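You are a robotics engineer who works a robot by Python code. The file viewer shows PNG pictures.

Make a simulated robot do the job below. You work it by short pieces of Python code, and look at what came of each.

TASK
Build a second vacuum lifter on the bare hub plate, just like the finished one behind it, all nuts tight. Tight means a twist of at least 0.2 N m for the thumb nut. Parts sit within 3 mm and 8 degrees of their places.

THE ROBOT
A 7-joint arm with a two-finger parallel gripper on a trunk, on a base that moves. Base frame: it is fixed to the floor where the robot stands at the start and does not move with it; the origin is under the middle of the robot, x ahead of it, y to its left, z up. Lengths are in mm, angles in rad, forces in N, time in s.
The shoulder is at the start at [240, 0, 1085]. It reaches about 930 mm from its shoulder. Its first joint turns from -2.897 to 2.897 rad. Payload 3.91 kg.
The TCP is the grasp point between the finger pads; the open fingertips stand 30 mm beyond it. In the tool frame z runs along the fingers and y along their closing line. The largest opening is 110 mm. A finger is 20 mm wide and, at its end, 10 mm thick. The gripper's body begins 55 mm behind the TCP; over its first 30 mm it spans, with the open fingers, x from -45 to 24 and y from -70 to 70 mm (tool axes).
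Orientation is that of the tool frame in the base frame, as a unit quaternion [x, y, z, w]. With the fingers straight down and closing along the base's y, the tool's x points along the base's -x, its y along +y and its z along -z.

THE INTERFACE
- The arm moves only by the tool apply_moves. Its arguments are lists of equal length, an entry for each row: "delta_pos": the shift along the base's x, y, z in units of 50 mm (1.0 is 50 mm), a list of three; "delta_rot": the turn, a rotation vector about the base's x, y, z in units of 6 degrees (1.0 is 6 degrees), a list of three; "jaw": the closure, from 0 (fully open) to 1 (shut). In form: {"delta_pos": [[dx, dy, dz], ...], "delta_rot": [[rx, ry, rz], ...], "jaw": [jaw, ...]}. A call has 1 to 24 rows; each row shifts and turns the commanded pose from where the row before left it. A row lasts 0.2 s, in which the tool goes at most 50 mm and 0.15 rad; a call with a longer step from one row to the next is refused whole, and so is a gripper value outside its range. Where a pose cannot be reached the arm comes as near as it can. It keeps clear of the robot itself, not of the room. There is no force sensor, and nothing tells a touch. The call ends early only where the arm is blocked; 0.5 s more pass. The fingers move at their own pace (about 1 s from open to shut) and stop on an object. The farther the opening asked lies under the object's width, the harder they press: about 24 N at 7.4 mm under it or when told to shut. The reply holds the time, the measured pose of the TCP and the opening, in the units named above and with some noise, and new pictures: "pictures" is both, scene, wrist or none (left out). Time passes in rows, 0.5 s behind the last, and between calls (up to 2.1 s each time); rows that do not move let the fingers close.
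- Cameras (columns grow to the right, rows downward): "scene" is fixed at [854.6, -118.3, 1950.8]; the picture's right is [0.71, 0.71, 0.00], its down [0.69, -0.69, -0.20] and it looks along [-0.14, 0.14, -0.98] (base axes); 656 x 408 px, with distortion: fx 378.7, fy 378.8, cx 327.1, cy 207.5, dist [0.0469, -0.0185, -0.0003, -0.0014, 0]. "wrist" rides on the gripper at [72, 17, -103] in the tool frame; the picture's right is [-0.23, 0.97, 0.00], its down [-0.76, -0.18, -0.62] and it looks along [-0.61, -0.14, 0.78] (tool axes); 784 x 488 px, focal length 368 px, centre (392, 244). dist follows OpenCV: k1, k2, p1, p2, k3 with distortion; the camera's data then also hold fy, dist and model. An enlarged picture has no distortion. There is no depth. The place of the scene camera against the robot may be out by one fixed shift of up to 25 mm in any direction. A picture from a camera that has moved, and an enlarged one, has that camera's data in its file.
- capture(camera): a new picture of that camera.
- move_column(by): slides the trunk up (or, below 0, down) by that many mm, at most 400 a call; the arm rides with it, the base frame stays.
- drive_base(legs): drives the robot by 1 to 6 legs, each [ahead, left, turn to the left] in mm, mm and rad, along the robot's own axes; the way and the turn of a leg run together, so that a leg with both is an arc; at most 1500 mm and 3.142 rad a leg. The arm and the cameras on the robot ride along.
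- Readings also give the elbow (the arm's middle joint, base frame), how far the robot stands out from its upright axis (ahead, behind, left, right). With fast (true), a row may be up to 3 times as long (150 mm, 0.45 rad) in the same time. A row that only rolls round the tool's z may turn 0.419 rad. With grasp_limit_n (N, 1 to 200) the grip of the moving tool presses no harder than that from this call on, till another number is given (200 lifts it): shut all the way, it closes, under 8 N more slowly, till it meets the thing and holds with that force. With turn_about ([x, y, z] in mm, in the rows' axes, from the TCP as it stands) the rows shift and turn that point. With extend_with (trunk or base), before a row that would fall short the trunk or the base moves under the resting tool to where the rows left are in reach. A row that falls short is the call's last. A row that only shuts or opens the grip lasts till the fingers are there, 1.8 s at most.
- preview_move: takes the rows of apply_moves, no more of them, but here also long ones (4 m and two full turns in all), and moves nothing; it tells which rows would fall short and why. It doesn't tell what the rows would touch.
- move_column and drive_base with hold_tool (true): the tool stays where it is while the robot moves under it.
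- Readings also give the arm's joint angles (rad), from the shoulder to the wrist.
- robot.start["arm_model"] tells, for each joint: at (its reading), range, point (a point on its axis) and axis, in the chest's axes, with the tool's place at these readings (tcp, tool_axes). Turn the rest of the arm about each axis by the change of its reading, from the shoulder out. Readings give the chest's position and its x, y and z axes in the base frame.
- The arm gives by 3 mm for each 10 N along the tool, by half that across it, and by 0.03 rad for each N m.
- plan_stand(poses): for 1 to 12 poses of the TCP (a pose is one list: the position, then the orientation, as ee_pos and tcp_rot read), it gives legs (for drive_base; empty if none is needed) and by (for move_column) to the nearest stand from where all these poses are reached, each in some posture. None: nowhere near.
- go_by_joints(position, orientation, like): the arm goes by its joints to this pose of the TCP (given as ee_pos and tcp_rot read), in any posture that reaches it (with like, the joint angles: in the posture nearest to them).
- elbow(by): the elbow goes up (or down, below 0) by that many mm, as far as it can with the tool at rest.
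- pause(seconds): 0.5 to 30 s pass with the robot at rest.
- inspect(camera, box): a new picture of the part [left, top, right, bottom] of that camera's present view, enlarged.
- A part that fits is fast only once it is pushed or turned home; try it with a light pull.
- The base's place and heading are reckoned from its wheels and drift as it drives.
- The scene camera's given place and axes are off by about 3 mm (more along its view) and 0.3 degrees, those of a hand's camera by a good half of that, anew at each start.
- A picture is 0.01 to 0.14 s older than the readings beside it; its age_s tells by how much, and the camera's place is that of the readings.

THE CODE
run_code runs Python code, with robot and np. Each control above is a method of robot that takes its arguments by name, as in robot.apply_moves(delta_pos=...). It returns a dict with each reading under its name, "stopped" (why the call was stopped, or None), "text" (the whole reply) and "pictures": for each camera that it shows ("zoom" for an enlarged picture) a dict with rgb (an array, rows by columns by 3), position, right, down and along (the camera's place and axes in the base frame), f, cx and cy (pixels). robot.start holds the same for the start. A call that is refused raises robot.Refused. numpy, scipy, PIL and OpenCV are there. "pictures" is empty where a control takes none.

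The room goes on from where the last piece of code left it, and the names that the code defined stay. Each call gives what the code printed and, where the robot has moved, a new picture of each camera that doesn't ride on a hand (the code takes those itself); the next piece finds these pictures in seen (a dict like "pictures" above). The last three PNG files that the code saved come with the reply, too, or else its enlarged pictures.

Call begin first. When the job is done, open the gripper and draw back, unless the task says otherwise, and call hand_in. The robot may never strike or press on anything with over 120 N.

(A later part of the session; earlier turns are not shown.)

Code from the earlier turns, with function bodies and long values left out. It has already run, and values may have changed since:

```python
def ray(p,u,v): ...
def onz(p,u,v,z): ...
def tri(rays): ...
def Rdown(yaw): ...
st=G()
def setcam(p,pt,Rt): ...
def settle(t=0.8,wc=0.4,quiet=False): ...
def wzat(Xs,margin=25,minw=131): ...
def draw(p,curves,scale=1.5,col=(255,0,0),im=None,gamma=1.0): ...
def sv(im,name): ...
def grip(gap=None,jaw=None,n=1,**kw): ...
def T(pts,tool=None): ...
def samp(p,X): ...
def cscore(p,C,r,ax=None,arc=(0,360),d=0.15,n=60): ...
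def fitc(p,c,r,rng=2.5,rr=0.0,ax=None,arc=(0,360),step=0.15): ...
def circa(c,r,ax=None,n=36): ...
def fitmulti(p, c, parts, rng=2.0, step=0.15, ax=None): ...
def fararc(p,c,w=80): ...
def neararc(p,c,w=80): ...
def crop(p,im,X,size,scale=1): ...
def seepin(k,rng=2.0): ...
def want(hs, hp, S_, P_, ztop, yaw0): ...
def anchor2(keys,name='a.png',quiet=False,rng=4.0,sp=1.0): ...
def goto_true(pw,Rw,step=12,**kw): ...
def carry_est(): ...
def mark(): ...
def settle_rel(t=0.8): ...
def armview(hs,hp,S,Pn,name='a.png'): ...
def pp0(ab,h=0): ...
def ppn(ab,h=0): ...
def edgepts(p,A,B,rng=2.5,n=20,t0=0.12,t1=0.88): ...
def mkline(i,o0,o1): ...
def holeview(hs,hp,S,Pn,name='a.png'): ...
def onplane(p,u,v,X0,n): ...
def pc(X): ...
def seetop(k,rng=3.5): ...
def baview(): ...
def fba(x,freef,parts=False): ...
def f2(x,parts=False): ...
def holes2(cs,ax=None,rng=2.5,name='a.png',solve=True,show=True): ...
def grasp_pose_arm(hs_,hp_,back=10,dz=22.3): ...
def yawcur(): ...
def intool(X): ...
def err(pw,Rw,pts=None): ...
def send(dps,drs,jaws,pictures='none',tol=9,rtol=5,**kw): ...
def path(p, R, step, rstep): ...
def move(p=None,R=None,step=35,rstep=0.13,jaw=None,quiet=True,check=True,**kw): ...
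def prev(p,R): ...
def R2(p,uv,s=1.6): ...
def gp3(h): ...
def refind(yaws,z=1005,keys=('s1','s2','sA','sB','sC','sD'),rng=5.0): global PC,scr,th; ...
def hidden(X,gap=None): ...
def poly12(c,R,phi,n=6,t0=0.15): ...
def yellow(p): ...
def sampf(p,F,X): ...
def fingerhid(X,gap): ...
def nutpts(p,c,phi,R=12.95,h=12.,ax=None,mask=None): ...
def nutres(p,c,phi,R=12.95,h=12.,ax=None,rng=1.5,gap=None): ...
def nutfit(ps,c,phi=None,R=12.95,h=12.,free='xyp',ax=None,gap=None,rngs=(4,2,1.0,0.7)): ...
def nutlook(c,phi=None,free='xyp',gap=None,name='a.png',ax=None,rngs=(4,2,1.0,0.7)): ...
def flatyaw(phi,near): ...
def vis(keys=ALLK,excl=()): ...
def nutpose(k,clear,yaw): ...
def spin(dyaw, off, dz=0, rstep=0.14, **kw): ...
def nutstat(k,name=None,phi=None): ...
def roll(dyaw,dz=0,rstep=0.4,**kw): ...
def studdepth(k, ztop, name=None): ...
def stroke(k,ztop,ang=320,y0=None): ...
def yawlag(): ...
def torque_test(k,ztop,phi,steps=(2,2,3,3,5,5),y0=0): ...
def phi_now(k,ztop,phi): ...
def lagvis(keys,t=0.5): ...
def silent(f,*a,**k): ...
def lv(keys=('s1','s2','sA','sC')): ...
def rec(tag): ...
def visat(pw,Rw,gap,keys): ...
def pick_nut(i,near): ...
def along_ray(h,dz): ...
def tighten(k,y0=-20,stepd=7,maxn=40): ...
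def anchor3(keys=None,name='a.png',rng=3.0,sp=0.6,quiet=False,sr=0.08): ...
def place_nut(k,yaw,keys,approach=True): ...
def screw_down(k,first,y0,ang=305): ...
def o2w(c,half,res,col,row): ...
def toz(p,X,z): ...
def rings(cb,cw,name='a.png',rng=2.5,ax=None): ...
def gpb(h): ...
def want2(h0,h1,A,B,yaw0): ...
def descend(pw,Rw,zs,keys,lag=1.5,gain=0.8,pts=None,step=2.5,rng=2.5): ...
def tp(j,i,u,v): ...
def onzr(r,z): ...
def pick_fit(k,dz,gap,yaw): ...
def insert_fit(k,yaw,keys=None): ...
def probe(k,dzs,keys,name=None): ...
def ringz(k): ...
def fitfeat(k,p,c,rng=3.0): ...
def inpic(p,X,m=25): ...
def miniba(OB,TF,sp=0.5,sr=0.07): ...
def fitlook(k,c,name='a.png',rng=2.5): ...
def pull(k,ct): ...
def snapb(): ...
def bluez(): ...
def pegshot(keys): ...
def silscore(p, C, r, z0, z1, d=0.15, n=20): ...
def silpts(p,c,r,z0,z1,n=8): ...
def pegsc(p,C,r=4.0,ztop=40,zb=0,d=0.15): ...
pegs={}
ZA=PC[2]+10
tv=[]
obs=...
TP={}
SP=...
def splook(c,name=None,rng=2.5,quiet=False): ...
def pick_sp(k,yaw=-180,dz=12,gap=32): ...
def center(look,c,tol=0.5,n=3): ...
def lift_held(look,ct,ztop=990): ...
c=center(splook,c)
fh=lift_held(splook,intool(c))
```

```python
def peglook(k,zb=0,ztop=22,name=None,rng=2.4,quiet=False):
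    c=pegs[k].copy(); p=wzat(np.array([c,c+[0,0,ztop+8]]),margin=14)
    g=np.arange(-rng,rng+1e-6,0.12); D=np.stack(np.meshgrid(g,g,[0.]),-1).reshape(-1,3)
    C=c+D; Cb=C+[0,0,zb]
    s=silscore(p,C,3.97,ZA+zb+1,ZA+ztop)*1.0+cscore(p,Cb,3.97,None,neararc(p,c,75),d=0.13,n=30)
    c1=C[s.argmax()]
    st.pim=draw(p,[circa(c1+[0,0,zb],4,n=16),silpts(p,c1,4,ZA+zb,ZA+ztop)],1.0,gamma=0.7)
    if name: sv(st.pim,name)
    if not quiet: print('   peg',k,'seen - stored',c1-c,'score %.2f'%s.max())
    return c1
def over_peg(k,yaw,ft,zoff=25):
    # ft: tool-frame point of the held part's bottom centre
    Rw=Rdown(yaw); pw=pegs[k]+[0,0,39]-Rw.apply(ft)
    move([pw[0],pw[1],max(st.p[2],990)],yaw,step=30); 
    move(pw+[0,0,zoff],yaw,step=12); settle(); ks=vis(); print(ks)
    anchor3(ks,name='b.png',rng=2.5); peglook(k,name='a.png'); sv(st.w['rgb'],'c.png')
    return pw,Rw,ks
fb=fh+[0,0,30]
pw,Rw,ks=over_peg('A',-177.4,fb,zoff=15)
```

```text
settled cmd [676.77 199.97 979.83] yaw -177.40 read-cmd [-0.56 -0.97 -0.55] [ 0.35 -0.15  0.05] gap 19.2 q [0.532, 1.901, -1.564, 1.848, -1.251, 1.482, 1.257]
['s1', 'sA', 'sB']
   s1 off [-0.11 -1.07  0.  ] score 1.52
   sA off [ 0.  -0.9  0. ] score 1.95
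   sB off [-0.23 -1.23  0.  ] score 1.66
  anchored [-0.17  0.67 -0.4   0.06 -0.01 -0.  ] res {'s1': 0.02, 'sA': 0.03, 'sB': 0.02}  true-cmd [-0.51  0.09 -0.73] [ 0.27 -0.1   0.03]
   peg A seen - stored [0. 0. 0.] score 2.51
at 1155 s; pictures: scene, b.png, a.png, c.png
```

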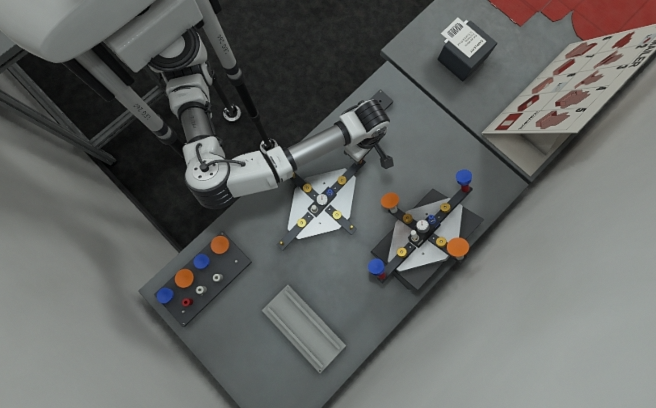

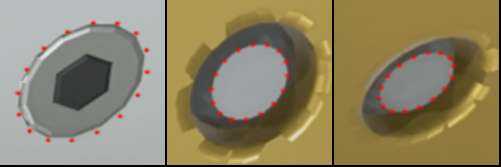

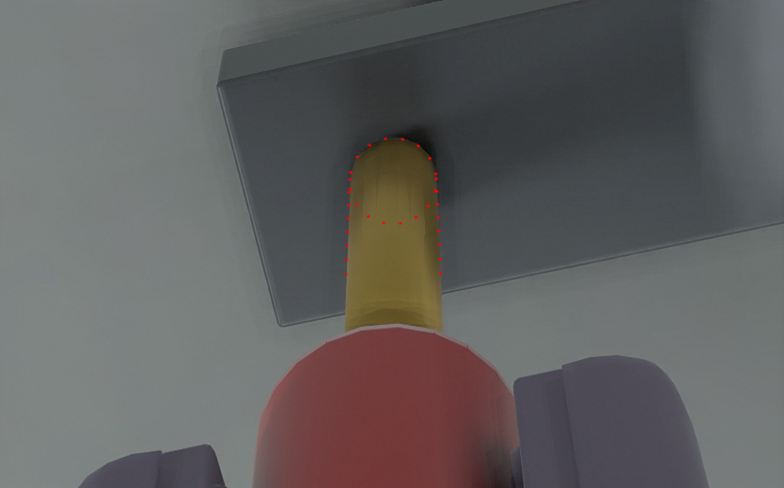

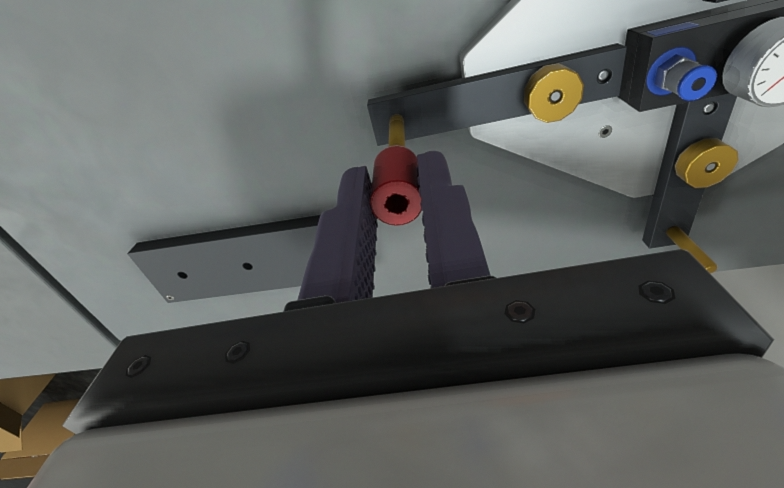

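```python
def slide_on(pw,Rw,ks,last=(-6,-10,-15,-21,-27,-33,-37)):
    goto_true(pw+[0,0,9],Rw,step=4); settle(0.6,quiet=True); silent(anchor3,ks,name=None,rng=2.5)
    ok=descend(pw,Rw,[pw[2]+d for d in (6,4,2,0.5,-1,-3)],ks,gain=0.5,lag=1.3)
    if ok: ok=descend(pw,Rw,[pw[2]+d for d in last],ks,gain=0.25,lag=1.6,step=3)
    return ok
ok=slide_on(pw,Rw,ks); print(ok)
c=splook(T(fh),'a.png'); print('top above arm',c[2]-ZA); sv(st.w['rgb'],'c.png')
```

```text
z 970.8 err [-0.31  0.29 -0.35] rot [-0.08  0.19  0.03] true-cmd [-1.05  0.51 -0.99] 
  z 968.8 err [-0.65 -0.    0.24] rot [-0.06  0.18  0.03] true-cmd [-1.54  0.36 -0.75] 
  z 966.8 err [ 0.07 -0.73  0.22] rot [-0.05  0.18  0.03] true-cmd [-1.15 -0.37 -0.53] 
  z 965.3 err [ 0.73 -0.   -0.41] rot [-0.06  0.17  0.03] true-cmd [-0.45 -0.01 -0.93] 
  z 963.8 err [ 0.69  0.   -0.12] rot [-0.09  0.17  0.03] true-cmd [-0.13 -0.   -1.05] 
  z 961.8 err [ 0.71 -0.02 -0.19] rot [-0.07  0.22  0.04] true-cmd [ 0.24 -0.03 -1.24] 
  z 958.8 err [0.14 0.53 0.25] rot [-0.09  0.16  0.03] true-cmd [-0.15  0.52 -1.  ] 
  z 954.8 err [-0.25 -0.05  0.09] rot [-0.04  0.16  0.04] true-cmd [-0.51  0.07 -0.91] 
  z 949.8 err [ 0.07 -0.3   0.33] rot [-0.08  0.17  0.03] true-cmd [-0.19 -0.18 -0.58] 
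  z 943.8 err [ 0.2  -0.31 -0.05] rot [-0.05  0.18  0.03] true-cmd [-0.05 -0.19 -0.63] 
  z 937.8 err [ 0.3  -0.32 -0.48] rot [-0.09  0.17  0.03] true-cmd [ 0.09 -0.28 -1.11] 
  z 931.8 err [ 0.1  -0.26 -0.11] rot [-0.07  0.14  0.01] true-cmd [-0.03 -0.3  -1.22] 
  z 927.8 err [-0.11 -0.3   0.32] rot [0.01 0.05 0.02] true-cmd [-0.25 -0.33 -0.91] 
True
   spacer [676.96 199.65 916.13] score 1.27 tool [ 0.32  0.03 12.02]
top above arm 32.31624230498437
at 1173 s; pictures: scene, a.png, c.png
```

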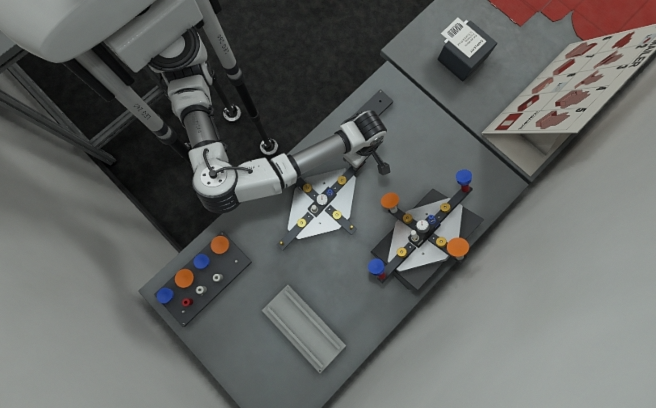

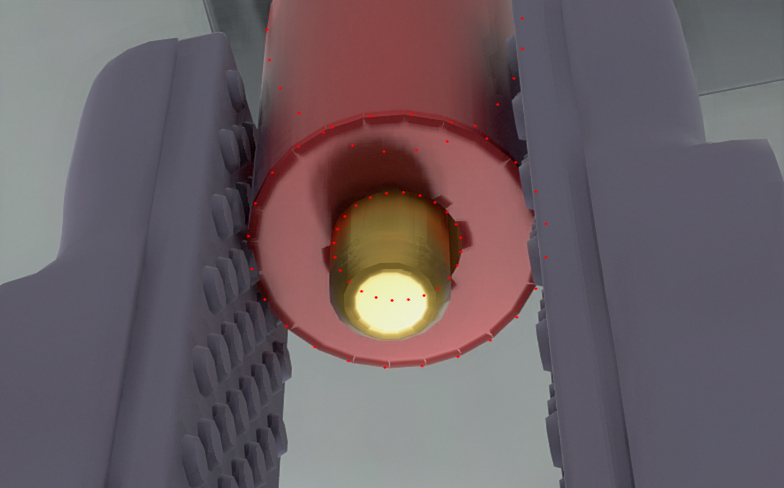

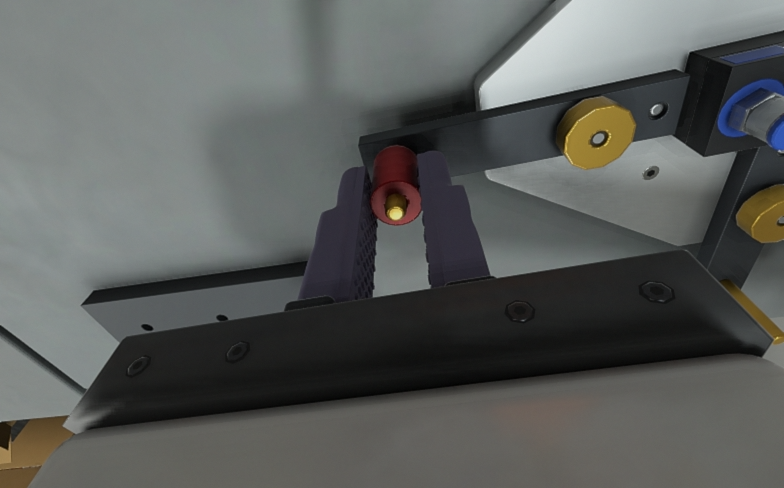

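```python
def probe2(dzs,ks,ft):
    out=[]
    for dz in dzs:
        move(st.p+[0,0,dz],step=2); settle(0.6,quiet=True); g=silent(anchor3,ks,name=None,rng=2.5,sp=0.8)
        h=T(ft)[2]-ZA; print('  dz %.1f cmd z %.1f lag %.2f  ref above arm %.2f'%(dz,st.p[2],st.est[0][2]-st.p[2],h),st.last['finger_gap'],'' if g else 'NOANCHOR'); out.append(h)
    return out
ks=['s1','sA']
probe2([-2,-2,-2],ks,fb); probe2([3,1.5,1.5],ks,fb)
```

```text
dz -2.0 cmd z 927.1 lag -0.17  ref above arm 1.05 19.2 
  dz -2.0 cmd z 925.1 lag 0.63  ref above arm -0.15 19.2 
  dz -2.0 cmd z 923.1 lag 2.23  ref above arm -0.55 19.2 
  dz 3.0 cmd z 926.1 lag -0.22  ref above arm 0.00 19.2 
  dz 1.5 cmd z 927.6 lag -0.54  ref above arm 1.18 19.2 
  dz 1.5 cmd z 929.1 lag -1.05  ref above arm 2.18 19.2
at 1179 s; pictures: scene, 3266_zoom.png, 3270_zoom.png, 3271_zoom.png
```

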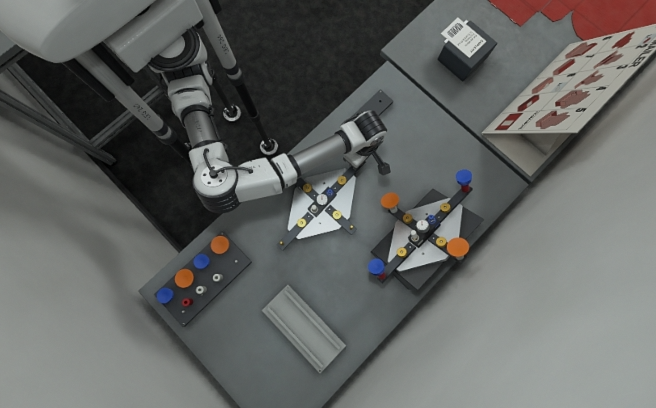

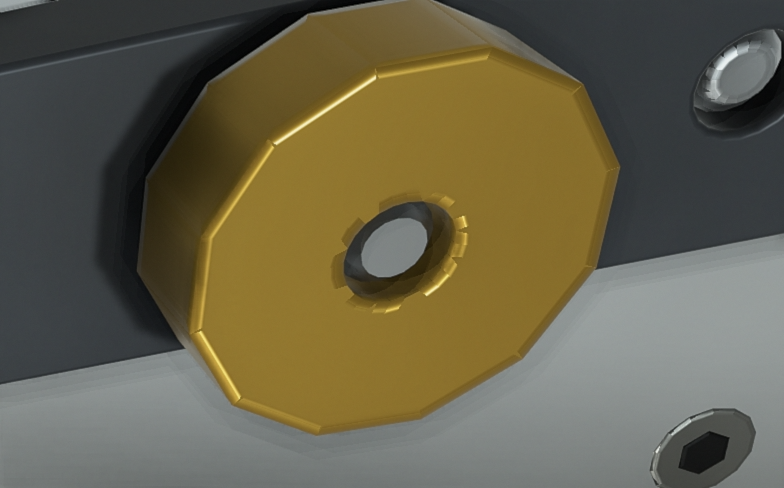

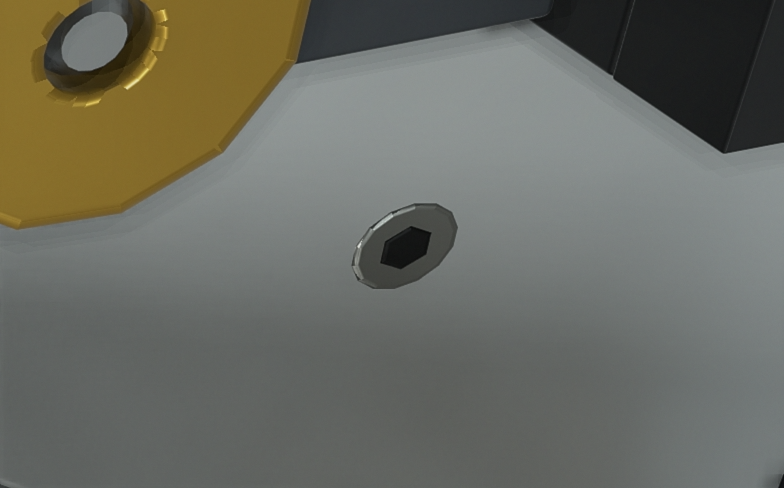

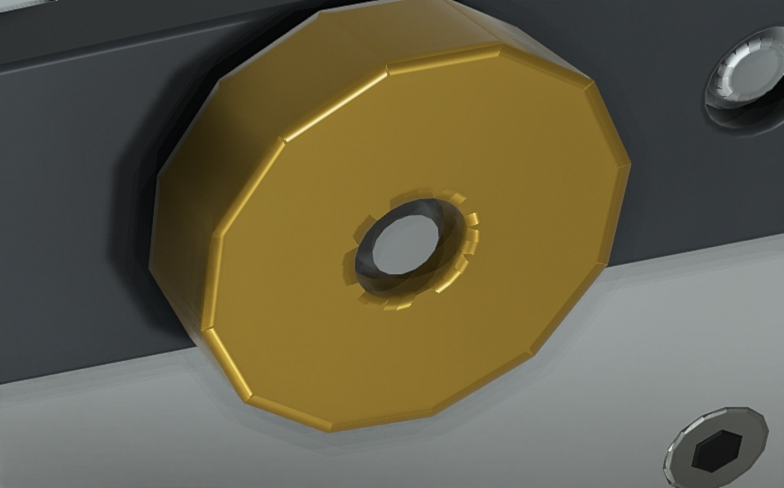

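```python
def release(gap,up=30,z=990):
    grip(gap); settle(0.5,quiet=True); move(st.p+[0,0,up],step=7); settle(0.6,quiet=True)
probe2([-3,-3.5,3],ks,fb)
release(32); silent(anchor3,['s1','sA','sB'],name=None,rng=2.5)
def spcheck(k,name='a.png'):
    c=pegs[k]+[0,0,30]; p=wzat(np.array([pegs[k],c+[0,0,10]]),margin=22)
    c1,s=fitmulti(p,c,[(-0.1,9.95,neararc(p,c,90),0.5),(-0.1,9.95,fararc(p,c,90),0.5)],2.0)
    print('  spacer top centre - peg',c1-c,'score %.2f'%s)
    sv(draw(p,[circa(c,10,n=30),circa(pegs[k],10,n=30),circa(pegs[k]+[0,0,39],2.3,n=12)],1.0,gamma=0.7),name)
spcheck('A'); move([st.p[0],st.p[1],990],step=15)
```

```text
dz -3.0 cmd z 926.1 lag -0.11  ref above arm 0.11 19.2 
  dz -3.5 cmd z 922.6 lag 2.66  ref above arm -0.62 19.2 
  dz 3.0 cmd z 925.6 lag 0.39  ref above arm 0.11 19.2 
gap 32.3 t 1183.6
  spacer top centre - peg [-0.27 -0.22  0.  ] score 1.77
at 1187 s; pictures: scene, a.png
```

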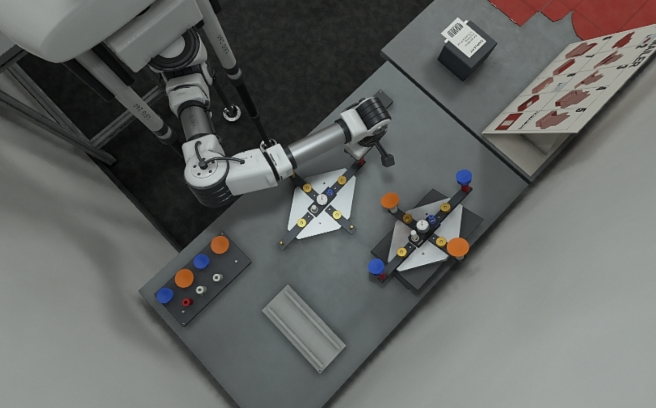

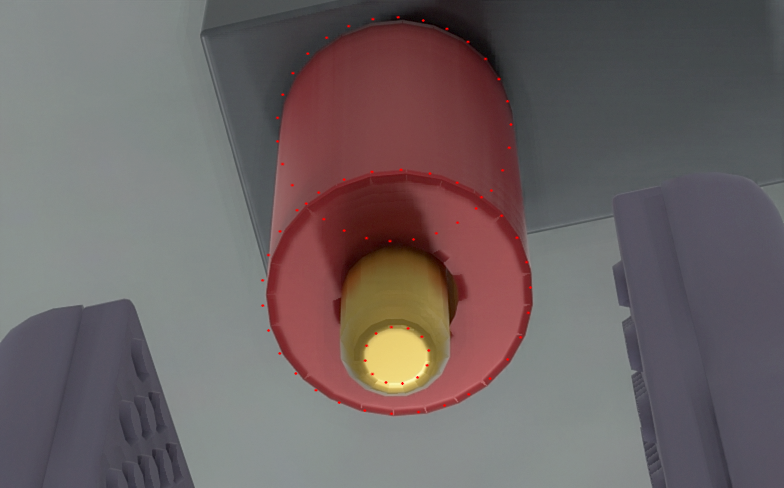

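```python
c=pick_sp('R2'); c=center(splook,c); sv(st.w['rgb'],'b.png')
fh=lift_held(splook,intool(c)); fb=fh+[0,0,30]
sv(draw(st.hp,[circa(T(fh),4.25,n=24),circa(T(fh),10,n=24),circa(T(fh+[0,0,30]),10,n=36)],1.2,gamma=0.7),'c.png')
```

```text
gap 32.3 t 1187.6
settled cmd [ 626.75 -419.15  954.2 ] yaw -180.00 read-cmd [-1.64 -1.58 -1.09] [ 0.12 -0.11  0.15] gap 32.3 q [1.578, 1.714, -1.539, 1.48, -1.428, 1.614, -0.098]
   spacer [ 627.35 -419.29  904.2 ] score 1.46 tool [ 1.53 -0.74 49.35]
settled cmd [ 628.34 -418.34  938.86] yaw 179.91 read-cmd [-1.38 -1.1  -1.64] [ 0.21 -0.18  0.22] gap 32.3 q [1.574, 1.695, -1.559, 1.487, -1.445, 1.592, -0.089]
   spacer [ 626.82 -419.83  904.2 ] score 1.41 tool [-0.71  0.86 33.67]
settled cmd [ 627.92 -418.84  917.18] yaw 179.91 read-cmd [-0.84 -1.13 -1.29] [ 0.21 -0.19  0.26] gap 32.3 q [1.574, 1.669, -1.583, 1.492, -1.47, 1.564, -0.089]
   spacer [ 626.63 -419.45  904.2 ] score 1.54 tool [-0.8  -0.05 12.21]
gap 17.7 t 1198.1
   spacer [ 626.63 -419.42  904.2 ] score 1.49 tool [-0.8  -0.12 12.21]
   spacer [ 626.78 -419.21  908.18] score 1.56 tool [-0.8  -0.12 12.21]
   spacer [ 627.2  -419.3   922.06] score 1.58 tool [-0.79 -0.12 12.21]
settled cmd [ 627.92 -418.84  990.  ] yaw 179.91 read-cmd [-0.92 -0.53 -2.4 ] [ 0.28 -0.18  0.26] gap 17.7 q [1.566, 1.761, -1.504, 1.452, -1.386, 1.656, -0.103]
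   spacer [ 626.61 -419.02  976.35] score 1.67 tool [-0.77 -0.11 12.21]
at 1204 s; pictures: scene, a.png, b.png, c.png
```

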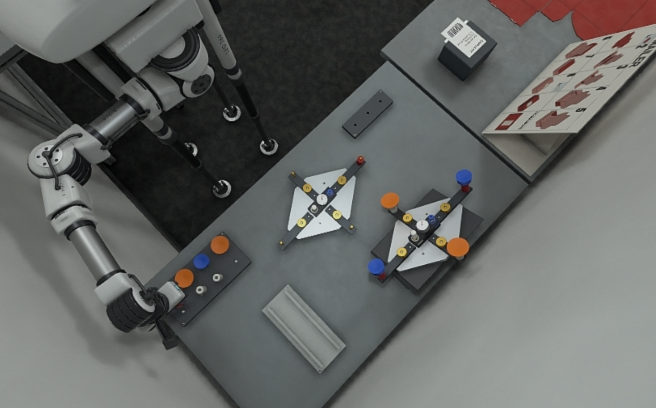

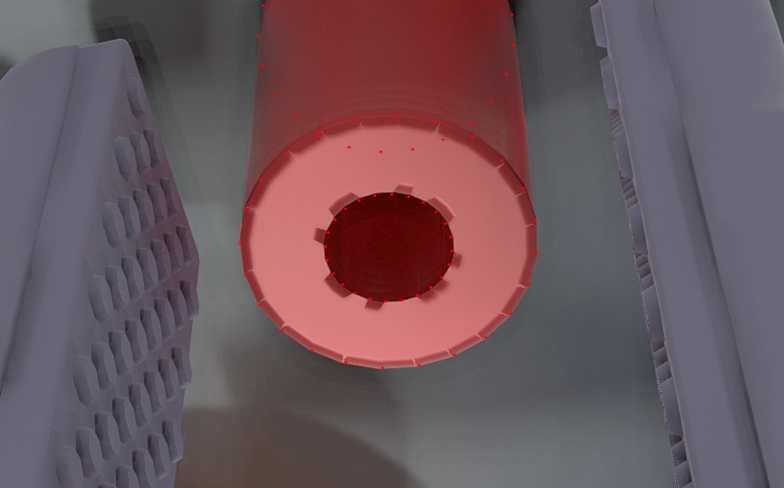

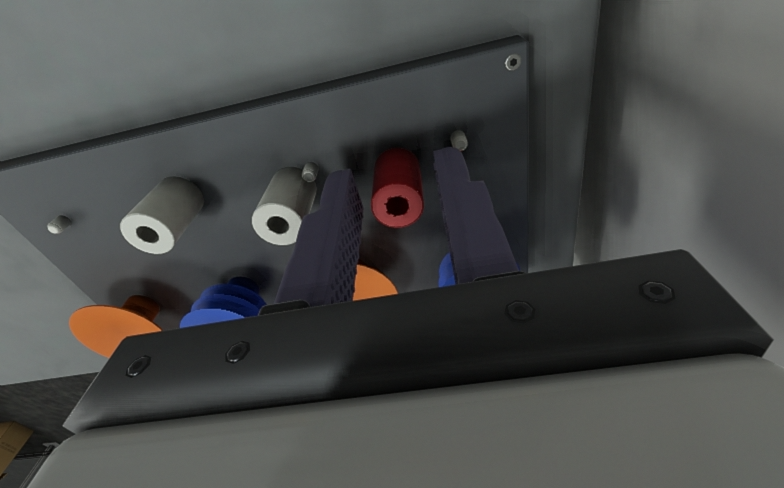

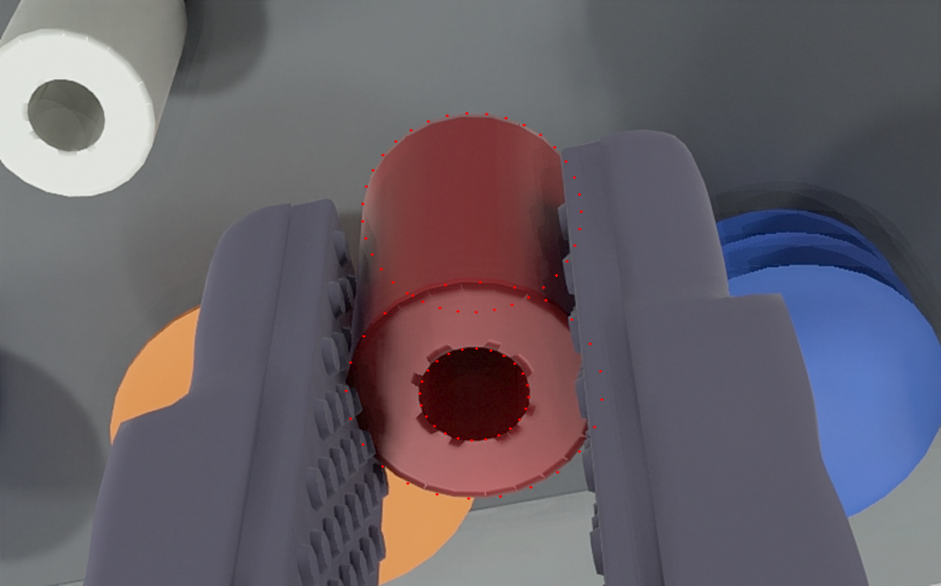

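```python
pw,Rw,ks=over_peg('D',-177.4,fb,zoff=15)
```

```text
settled cmd [ 693.03 -128.9   980.02] yaw -177.40 read-cmd [-2.32 -0.39 -0.31] [ 0.11 -0.14  0.35] gap 17.7 q [1.248, 1.817, -1.485, 1.874, -1.312, 1.574, 0.586]
['s1', 's2', 'sB', 'sC', 'sD']
   s1 off [ 1.1  -2.06  0.  ] score 0.61
   s2 off [0.47 0.16 0.  ] score 1.74
   sB off [0.21 0.57 0.  ] score 1.67
   sC off [0.62 0.26 0.  ] score 2.63
   sD off [0.3  0.15 0.  ] score 1.92
  anchored [-0.45  0.12 -0.5  -0.01 -0.04  0.09] res {'s1': 2.12, 's2': 0.0, 'sB': 0.04, 'sC': 0.03, 'sD': 0.02}  true-cmd [-1.84 -0.12 -0.69] [ 0.06 -0.12  0.3 ]
   peg D seen - stored [ 0.12 -0.36  0.  ] score 3.02
at 1207 s; pictures: scene, b.png, a.png, c.png
```

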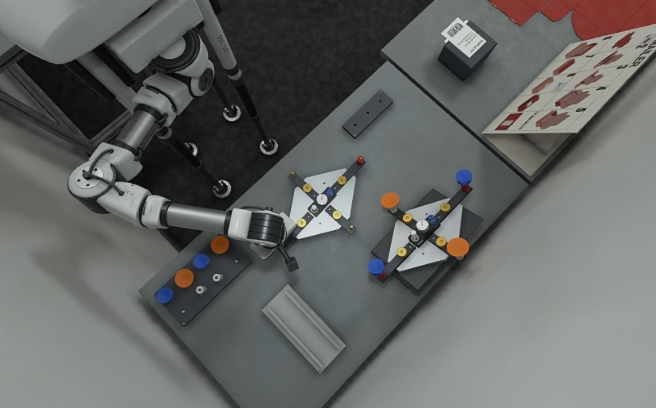

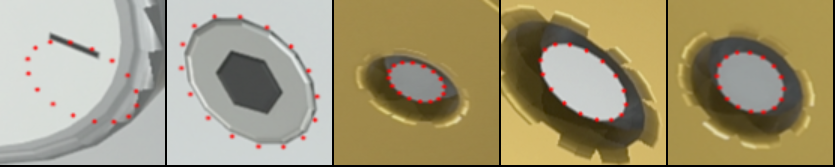

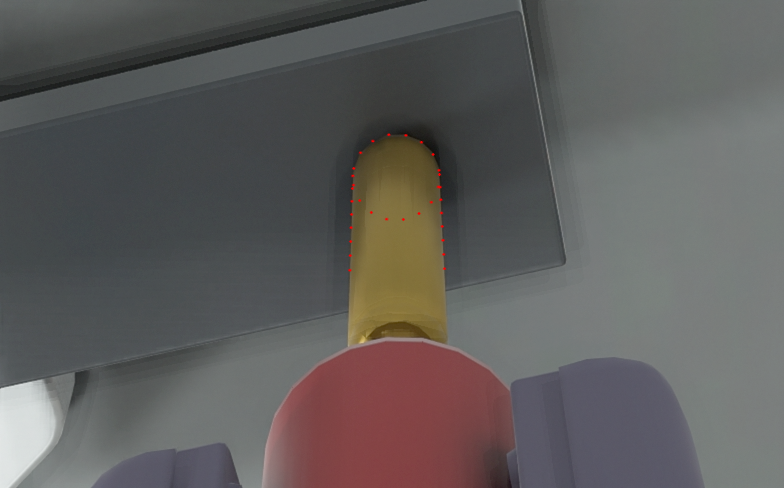

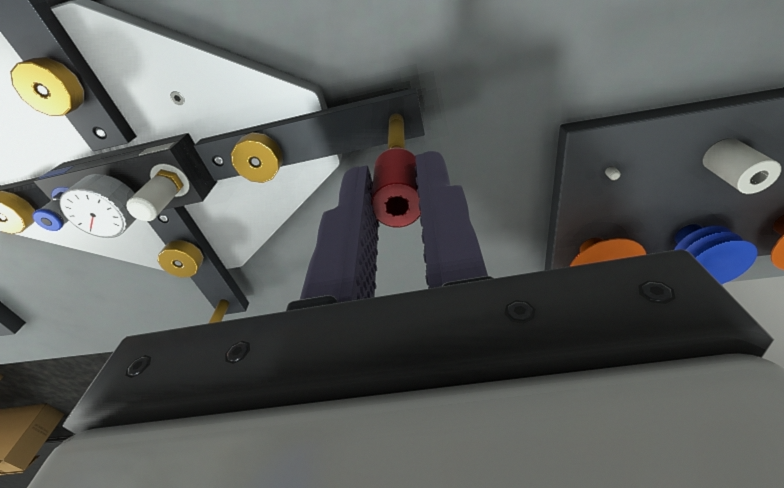

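```python
ks=['s2','sD','sB']; pegs['D']+= [0.08,-0.3,0]; pw=pegs['D']+[0,0,39]-Rw.apply(fb)
ok=slide_on(pw,Rw,ks); print(ok)
c=splook(T(fh),'b.png'); print('top above arm',c[2]-ZA)
if ok:
    probe2([-2.5,-3],ks,fb); probe2([2.8],ks,fb)
    release(32); silent(anchor3,ks,name=None,rng=2.5); spcheck('D'); move([st.p[0],st.p[1],990],step=15)
```

```text
z 971.0 err [ 0.78  0.56 -0.  ] rot [ 0.03 -0.08 -0.18] true-cmd [-0.7   0.71 -0.27] 
  z 969.0 err [0.39 0.22 0.34] rot [ 0.05 -0.08 -0.2 ] true-cmd [-0.7   0.65  0.07] 
  z 967.0 err [-0.29 -0.44  0.34] rot [ 0.02 -0.08 -0.19] true-cmd [-1.19  0.09  0.41] 
  z 965.5 err [-0.31 -0.4  -0.34] rot [ 0.04 -0.08 -0.19] true-cmd [-1.35 -0.08  0.06] 
  z 964.0 err [-0.27 -0.4   0.1 ] rot [ 0.04 -0.07 -0.18] true-cmd [-1.47 -0.28  0.16] 
  z 962.0 err [0.39 0.32 0.  ] rot [ 0.04 -0.09 -0.19] true-cmd [-0.95  0.24  0.17] 
  z 959.0 err [ 0.43  0.12 -0.32] rot [ 0.02 -0.07 -0.19] true-cmd [-0.81  0.12 -0.15] 
  z 955.0 err [ 0.41  0.03 -0.16] rot [ 0.04 -0.09 -0.2 ] true-cmd [-0.72  0.06 -0.31] 
  z 950.0 err [0.43 0.05 0.19] rot [ 0.02 -0.08 -0.19] true-cmd [-0.6   0.09 -0.12] 
  z 944.0 err [-0.06 -0.41 -0.43] rot [ 0.03 -0.1  -0.2 ] true-cmd [-0.98 -0.36 -0.55] 
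  z 938.0 err [-0.46  0.36  0.24] rot [ 0.04 -0.07 -0.19] true-cmd [-1.39  0.31 -0.31] 
  z 932.0 err [-0.51  0.33 -0.43] rot [ 0.06 -0.04 -0.21] true-cmd [-1.56  0.37 -0.74] 
  z 928.0 err [0.37 0.21 0.08] rot [ 0.03  0.   -0.22] true-cmd [-0.81  0.33 -0.67] 
True
   spacer [ 692.73 -128.9   915.89] score 1.28 tool [-0.74 -0.12 12.21]
top above arm 32.078110964180155
  dz -2.5 cmd z 926.3 lag -0.29  ref above arm -0.04 17.7 
  dz -3.0 cmd z 923.3 lag 2.34  ref above arm -0.42 17.7 
  dz 2.8 cmd z 926.1 lag -0.32  ref above arm -0.28 17.7 
gap 31.6 t 1230.0
  spacer top centre - peg [-0.1 -0.4  0. ] score 1.66
at 1234 s; pictures: scene, b.png, a.png
```

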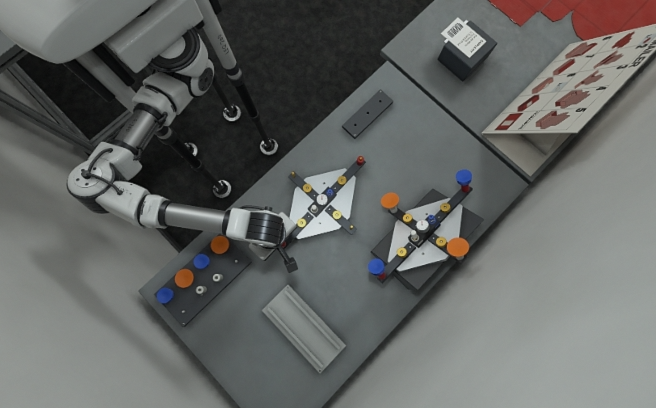

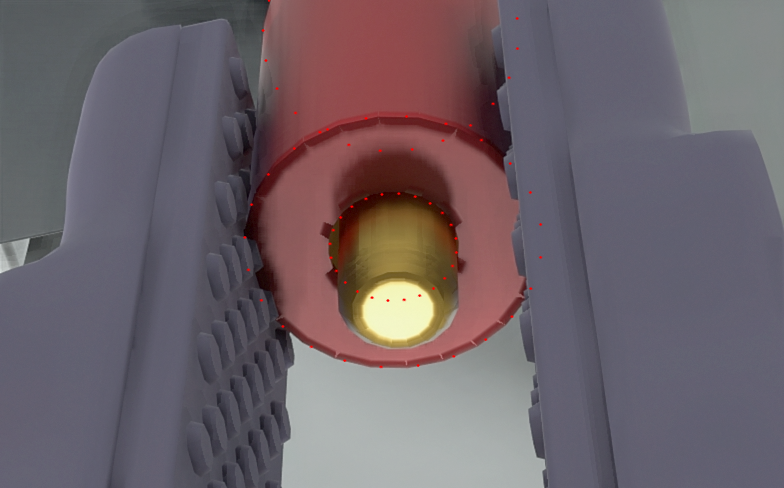

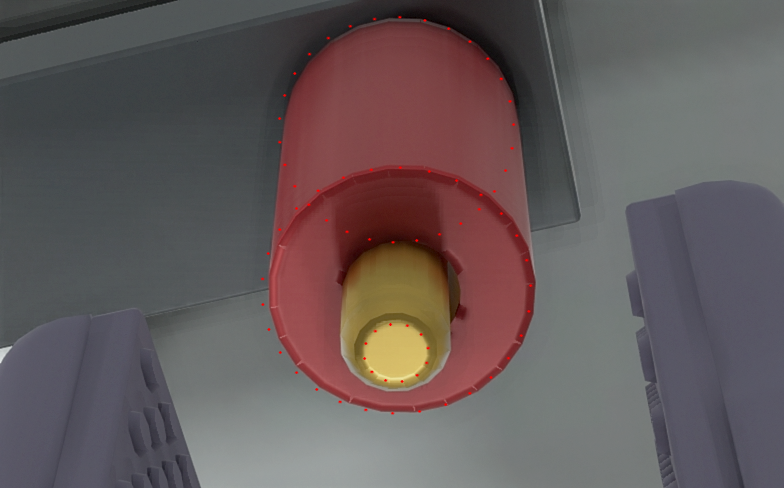

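```python
c=pick_sp('W1'); c=center(splook,c)
fh=lift_held(splook,intool(c)); fb=fh+[0,0,30]
sv(draw(st.hp,[circa(T(fh),4.25,n=24),circa(T(fh),10,n=24),circa(T(fh+[0,0,30]),10,n=36)],1.2,gamma=0.7),'c.png')
move([640,-100,995],-180,step=30); move([660,-20,995],2.6,step=30); print(st.yawu)
```

```text
gap 31.6 t 1234.2
settled cmd [ 635.4  -319.46  954.2 ] yaw -180.00 read-cmd [-1.52  0.11 -0.27] [0.09 0.01 0.37] gap 31.6 q [1.566, 1.737, -1.52, 1.745, -1.398, 1.592, 0.178]
   spacer [ 635.62 -319.62  904.2 ] score 1.36 tool [ 1.14  0.28 49.84]
settled cmd [ 636.53 -319.68  938.36] yaw 179.78 read-cmd [ 0.61  0.68 -0.16] [ 0.09 -0.01  0.07] gap 31.6 q [1.562, 1.719, -1.545, 1.747, -1.419, 1.571, 0.19]
   spacer [ 636.23 -319.39  904.2 ] score 1.31 tool [-0.67  0.11 34.06]
settled cmd [ 636.13 -319.75  916.3 ] yaw 179.78 read-cmd [-1.17 -0.85  1.17] [0.11 0.   0.1 ] gap 31.6 q [1.562, 1.686, -1.566, 1.756, -1.456, 1.555, 0.194]
   spacer [ 635.37 -319.97  904.2 ] score 1.36 tool [-0.07 -0.29 12.8 ]
gap 19.2 t 1242.1
   spacer [ 635.32 -320.19  904.2 ] score 1.31 tool [-0.11 -0.07 12.8 ]
   spacer [ 635.89 -319.56  907.42] score 1.33 tool [-0.11 -0.06 12.8 ]
   spacer [ 636.05 -319.77  921.93] score 1.32 tool [-0.11 -0.08 12.8 ]
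settled cmd [ 636.13 -319.75  990.  ] yaw 179.78 read-cmd [ 0.12 -0.38 -0.52] [0.07 0.02 0.07] gap 19.2 q [1.559, 1.778, -1.464, 1.714, -1.349, 1.646, 0.176]
   spacer [ 636.1  -319.94  976.89] score 1.53 tool [-0.1  -0.05 12.8 ]
2.6000000000000227
at 1256 s; pictures: scene, a.png, c.png
```

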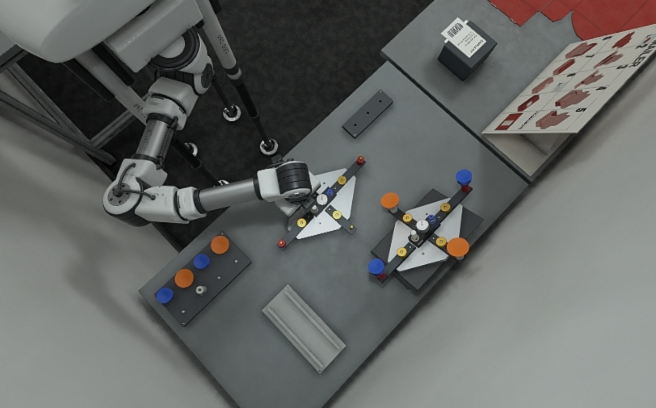

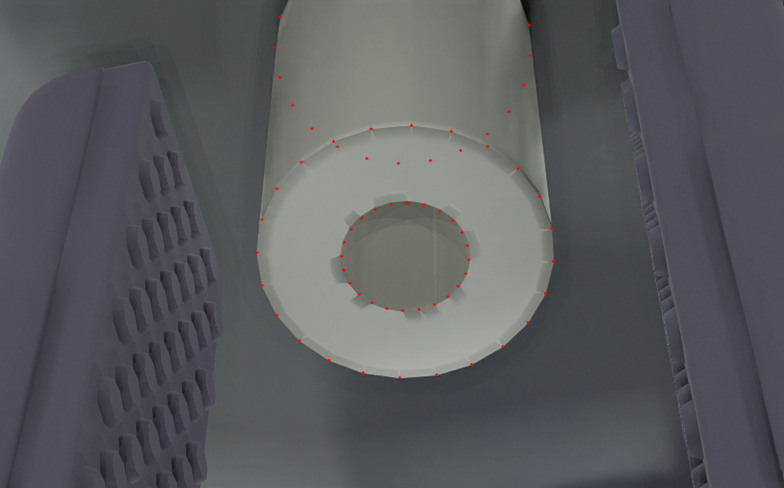

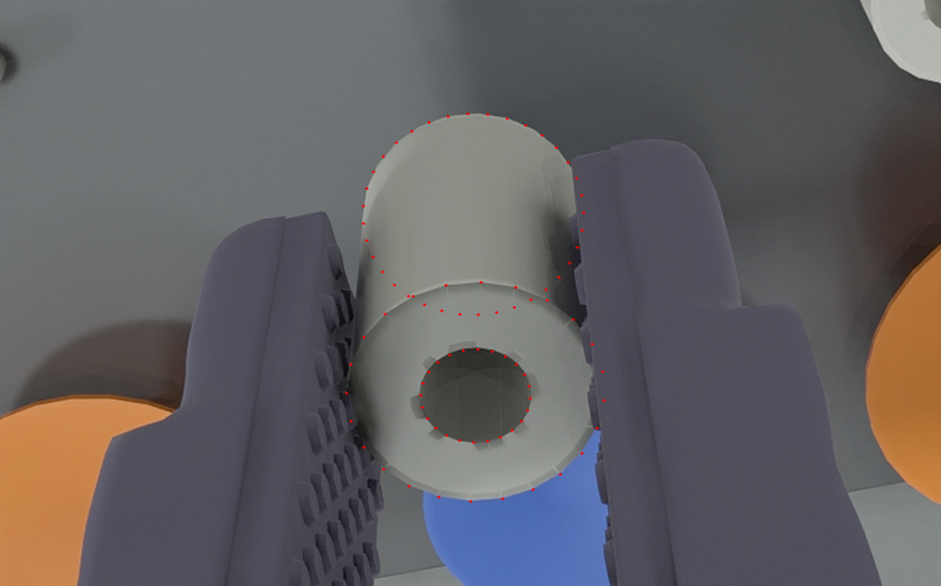

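```python
pw,Rw,ks=over_peg('C',2.6,fb,zoff=20)
p=robot.inspect(camera='scene',box=[290,150,450,290])['pictures']['zoom']; sv(p['rgb'],'b.png')
```

```text
settled cmd [797.15  39.95 985.61] yaw 2.60 read-cmd [ 0.92  3.27 -0.62] [-0.28  0.33  0.03] gap 19.2 q [0.691, 1.707, -1.45, 1.513, -1.44, 1.705, -2.349]
['sC']
   sC off [ 0.18 -1.21  0.  ] score 2.74
  anchored [-0.16  1.12 -0.11  0.03  0.   -0.02] res {'sC': 0.02}  true-cmd [ 0.39  3.07 -0.49] [-0.14  0.2  -0.  ]
   peg C seen - stored [0.12 0.12 0.  ] score 3.11
at 1259 s; pictures: scene, a.png, c.png, b.png
```

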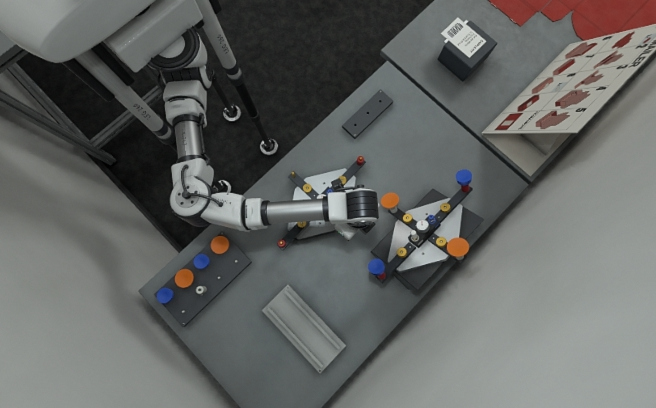

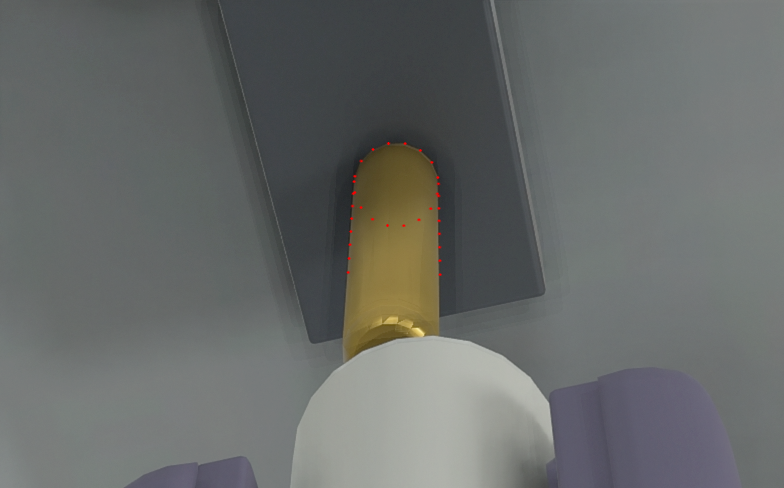

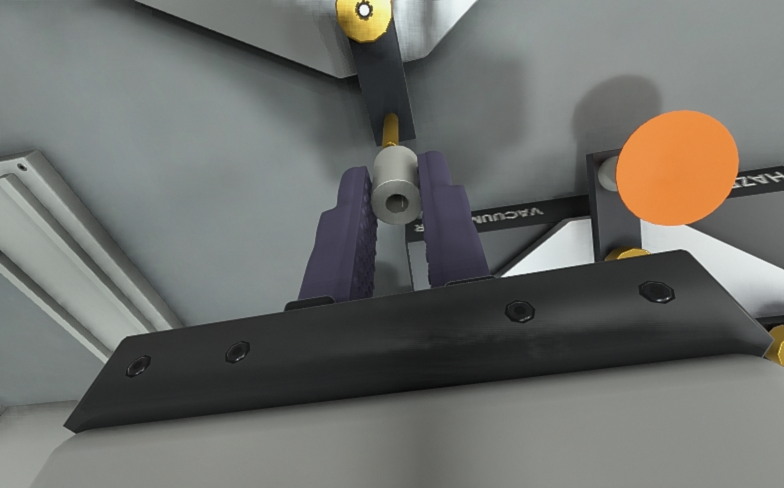

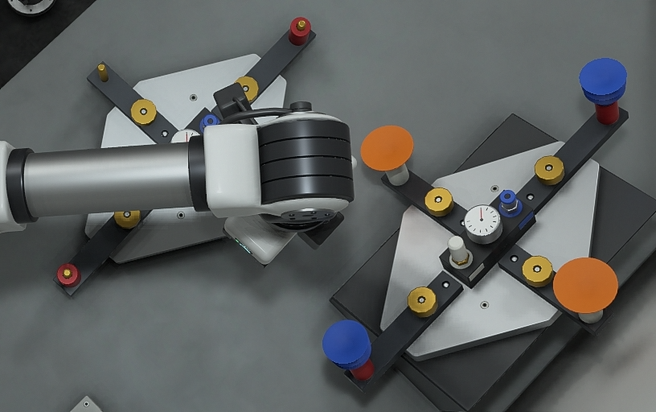

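```python
X,res=tri([ray(st.w,677,168),ray(p,388,148)]); print('ref orange',X,res)
X2=onz(p,347,343,1005); print(X2)
def anchor_peg(k,zb=0,ztop=18):
    c1=peglook(k,zb=zb,ztop=ztop,quiet=True); d=pegs[k]-c1; d[2]=0
    st.est=(st.est[0]+d,st.est[1]); w=dict(st.w); w['position']=np.array(st.w['position'])+d; st.w=w
    return d
def descend_peg(k,pw,Rw,zs,ft,gain=0.5,lag=1.6,step=2.5,zb=0):
    for z in zs:
        tgt=np.array([pw[0],pw[1],z]); e=tgt-st.est[0]; e[:2]*=gain
        e[2]=z-(st.p[2]+st.zoff)
        move(st.p+e,step=step); settle(0.6,quiet=True,wc=0.0)
        hb=T(ft)[2]-ZA
        d=anchor_peg(k,zb=zb,ztop=min(22,max(zb+3,hb-13)))
        e=st.est[0]-tgt; print('  z %.1f err'%z,e,'pegfix',d[:2],'true-cmd',st.est[0]-st.p)
        if e[2]>lag: print('HELD UP'); return False
    return True
print(st.w.keys())
```

```text
ref orange [816.72 161.79 946.27] [1.1, 1.1]
[ 908.59   -0.4  1005.  ]
dict_keys(['position', 'right', 'down', 'along', 'f', 'cx', 'cy', 'age_s', 'rgb', 'tool'])
at 1259 s; pictures: none, as the robot has not moved
```

```python
st.p=st.p+[0.4,3.0,-0.5]; st.hist=[]; st.zoff=0
def anchor_peg(k,zb=0,ztop=18):
    c1=peglook(k,zb=zb,ztop=ztop,quiet=True); d=pegs[k]-c1; d[2]=0
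    st.est=(st.est[0]+d,st.est[1]); st.w=setcam(st.w,*st.est)
    return d
def descend_peg(k,pw,Rw,zs,ft,gain=0.5,lag=1.9,step=2.5,zb=0):
    for z in zs:
        tgt=np.array([pw[0],pw[1],z]); e=tgt-st.est[0]; e[:2]*=gain
        e[2]=z-st.p[2]
        move(st.p+e,step=step); settle(0.6,quiet=True,wc=0.5)
        hb=T(ft)[2]-ZA
        d=anchor_peg(k,zb=zb,ztop=min(22,max(zb+3,hb-13))) if hb>zb+17 else np.zeros(3)
        e=st.est[0]-tgt; print('  z %.1f err'%z,e,'pegfix',d[:2],'read-cmd',st.dp)
        if st.dp[2]>lag: print('HELD UP'); return False
    return True
pegs['C']+=[0.1,0.1,0]; pw=pegs['C']+[0,0,39]-Rw.apply(fb)
goto_true(pw+[0,0,10],Rw,step=4); settle(0.6); print(anchor_peg('C'), st.est[0]-pw)
ok=descend_peg('C',pw,Rw,[pw[2]+d for d in (7,5,3,1.5,0,-1.5,-3.5,-6)],fb)
sv(st.pim,'a.png'); c=splook(T(fh),'b.png')
```

```text
settled cmd [797.26  39.98 975.6 ] yaw 2.60 read-cmd [ 0.19 -1.14  0.07] [-0.12  0.1   0.03] gap 19.2 q [0.709, 1.693, -1.457, 1.531, -1.454, 1.686, -2.353]
[-0.36 -0.24  0.  ] [-0.23 -1.   10.03]
  z 972.6 err [-0.24 -1.05  0.37] pegfix [ 0.  -0.6] read-cmd [-0.73 -1.75  0.73]
  z 970.6 err [-0.27 -1.08 -0.  ] pegfix [-0.36 -0.72] read-cmd [-0.32 -2.62 -0.  ]
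  z 968.6 err [-0.27 -1.    0.03] pegfix [-0.72 -1.08] read-cmd [ 0.14 -2.82  0.06]
  z 967.1 err [-0.26  0.49 -0.08] pegfix [-0.24 -0.6 ] read-cmd [-1.07 -1.81 -0.16]
  z 965.6 err [ 0.5  -0.23 -0.17] pegfix [-0.12 -0.84] read-cmd [-0.05 -2.26 -0.33]
  z 964.1 err [-0.76 -0.17 -0.28] pegfix [-0.84 -0.84] read-cmd [-0.63 -2.38 -0.56]
  z 962.1 err [-0.76 -0.2   0.01] pegfix [-0.84 -1.08] read-cmd [-1.39 -2.13  0.02]
  z 959.6 err [ 0.55 -0.02 -0.34] pegfix [ 0.  -1.2] read-cmd [-1.22 -1.73 -0.68]
   spacer [797.91  40.05 946.47] score 1.18 tool [-0.1 -0.  12.8]
at 1269 s; pictures: scene, a.png, b.png
```

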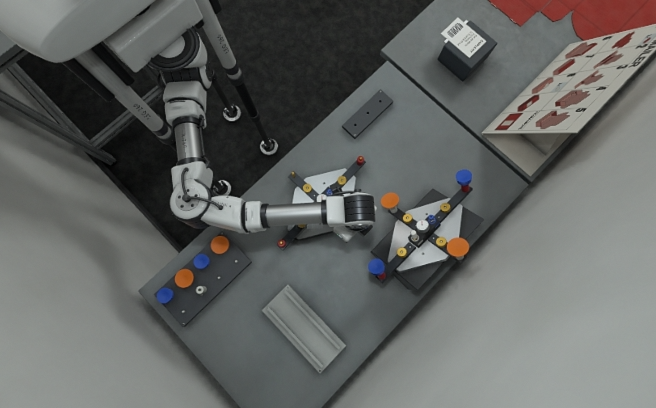

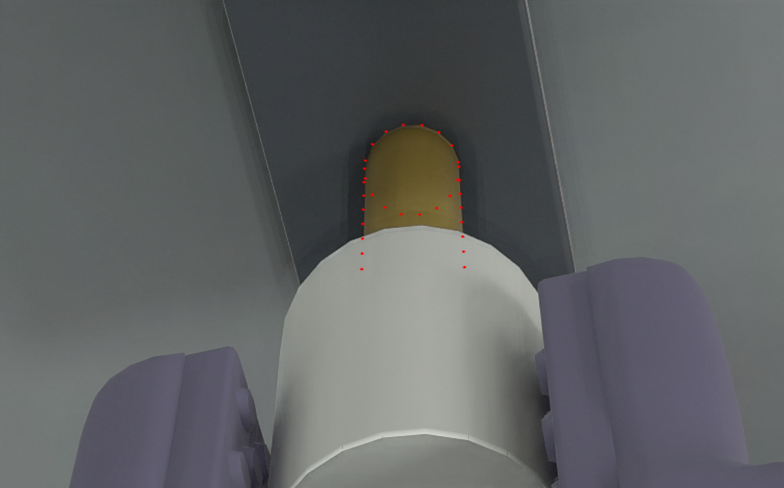

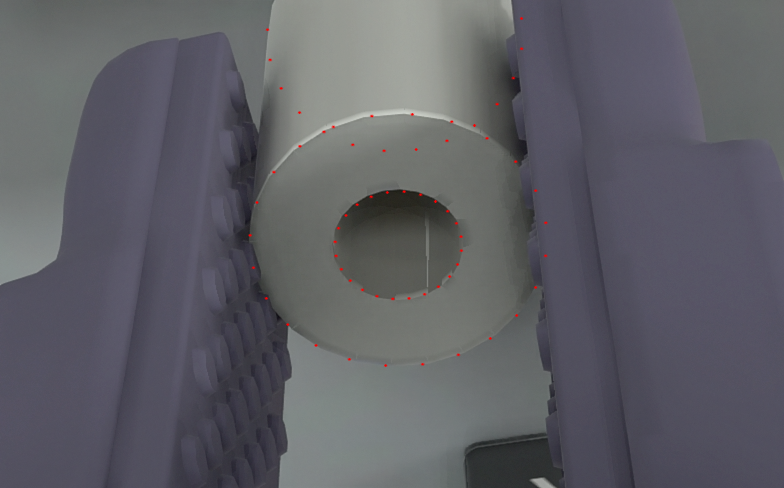

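```python
st.p=st.p+[-0.7,-2.2,0.]
def down_plain(zs,lag=2.0):
    for z in zs:
        move([st.p[0],st.p[1],z],step=3); settle(0.6,quiet=True); print('  z %.1f read-cmd'%z,st.dp)
        if st.dp[2]>lag: print('HELD UP'); return False
    return True
ok=down_plain([pw[2]+d for d in (-10,-15,-21,-27,-33,-37)])
if ok:
    down_plain([pw[2]-39.5,pw[2]-42],lag=9); splook(T(fh),'b.png'); down_plain([pw[2]-39.3],lag=9)
    release(32); spcheck('C'); move([st.p[0],st.p[1],990],step=15)
```

```text
z 955.6 read-cmd [-0.33 -0.7   1.28]
  z 950.6 read-cmd [ 0.56 -0.2   0.97]
  z 944.6 read-cmd [-0.05  0.29  0.52]
  z 938.6 read-cmd [ 0.34 -0.34  0.86]
  z 932.6 read-cmd [-0.27 -0.14 -0.35]
  z 928.6 read-cmd [-0.07  0.14  0.75]
  z 926.1 read-cmd [ 0.5  -1.    1.12]
  z 923.6 read-cmd [ 0.4  -1.01  3.6 ]
   spacer [797.81  39.28 912.97] score 1.02 tool [ 0.16 -0.02 12.8 ]
  z 926.3 read-cmd [ 0.41 -0.99  0.88]
gap 32.0 t 1281.1
  spacer top centre - peg [0.55 0.07 0.  ] score 1.31
at 1284 s; pictures: scene, b.png, a.png
```

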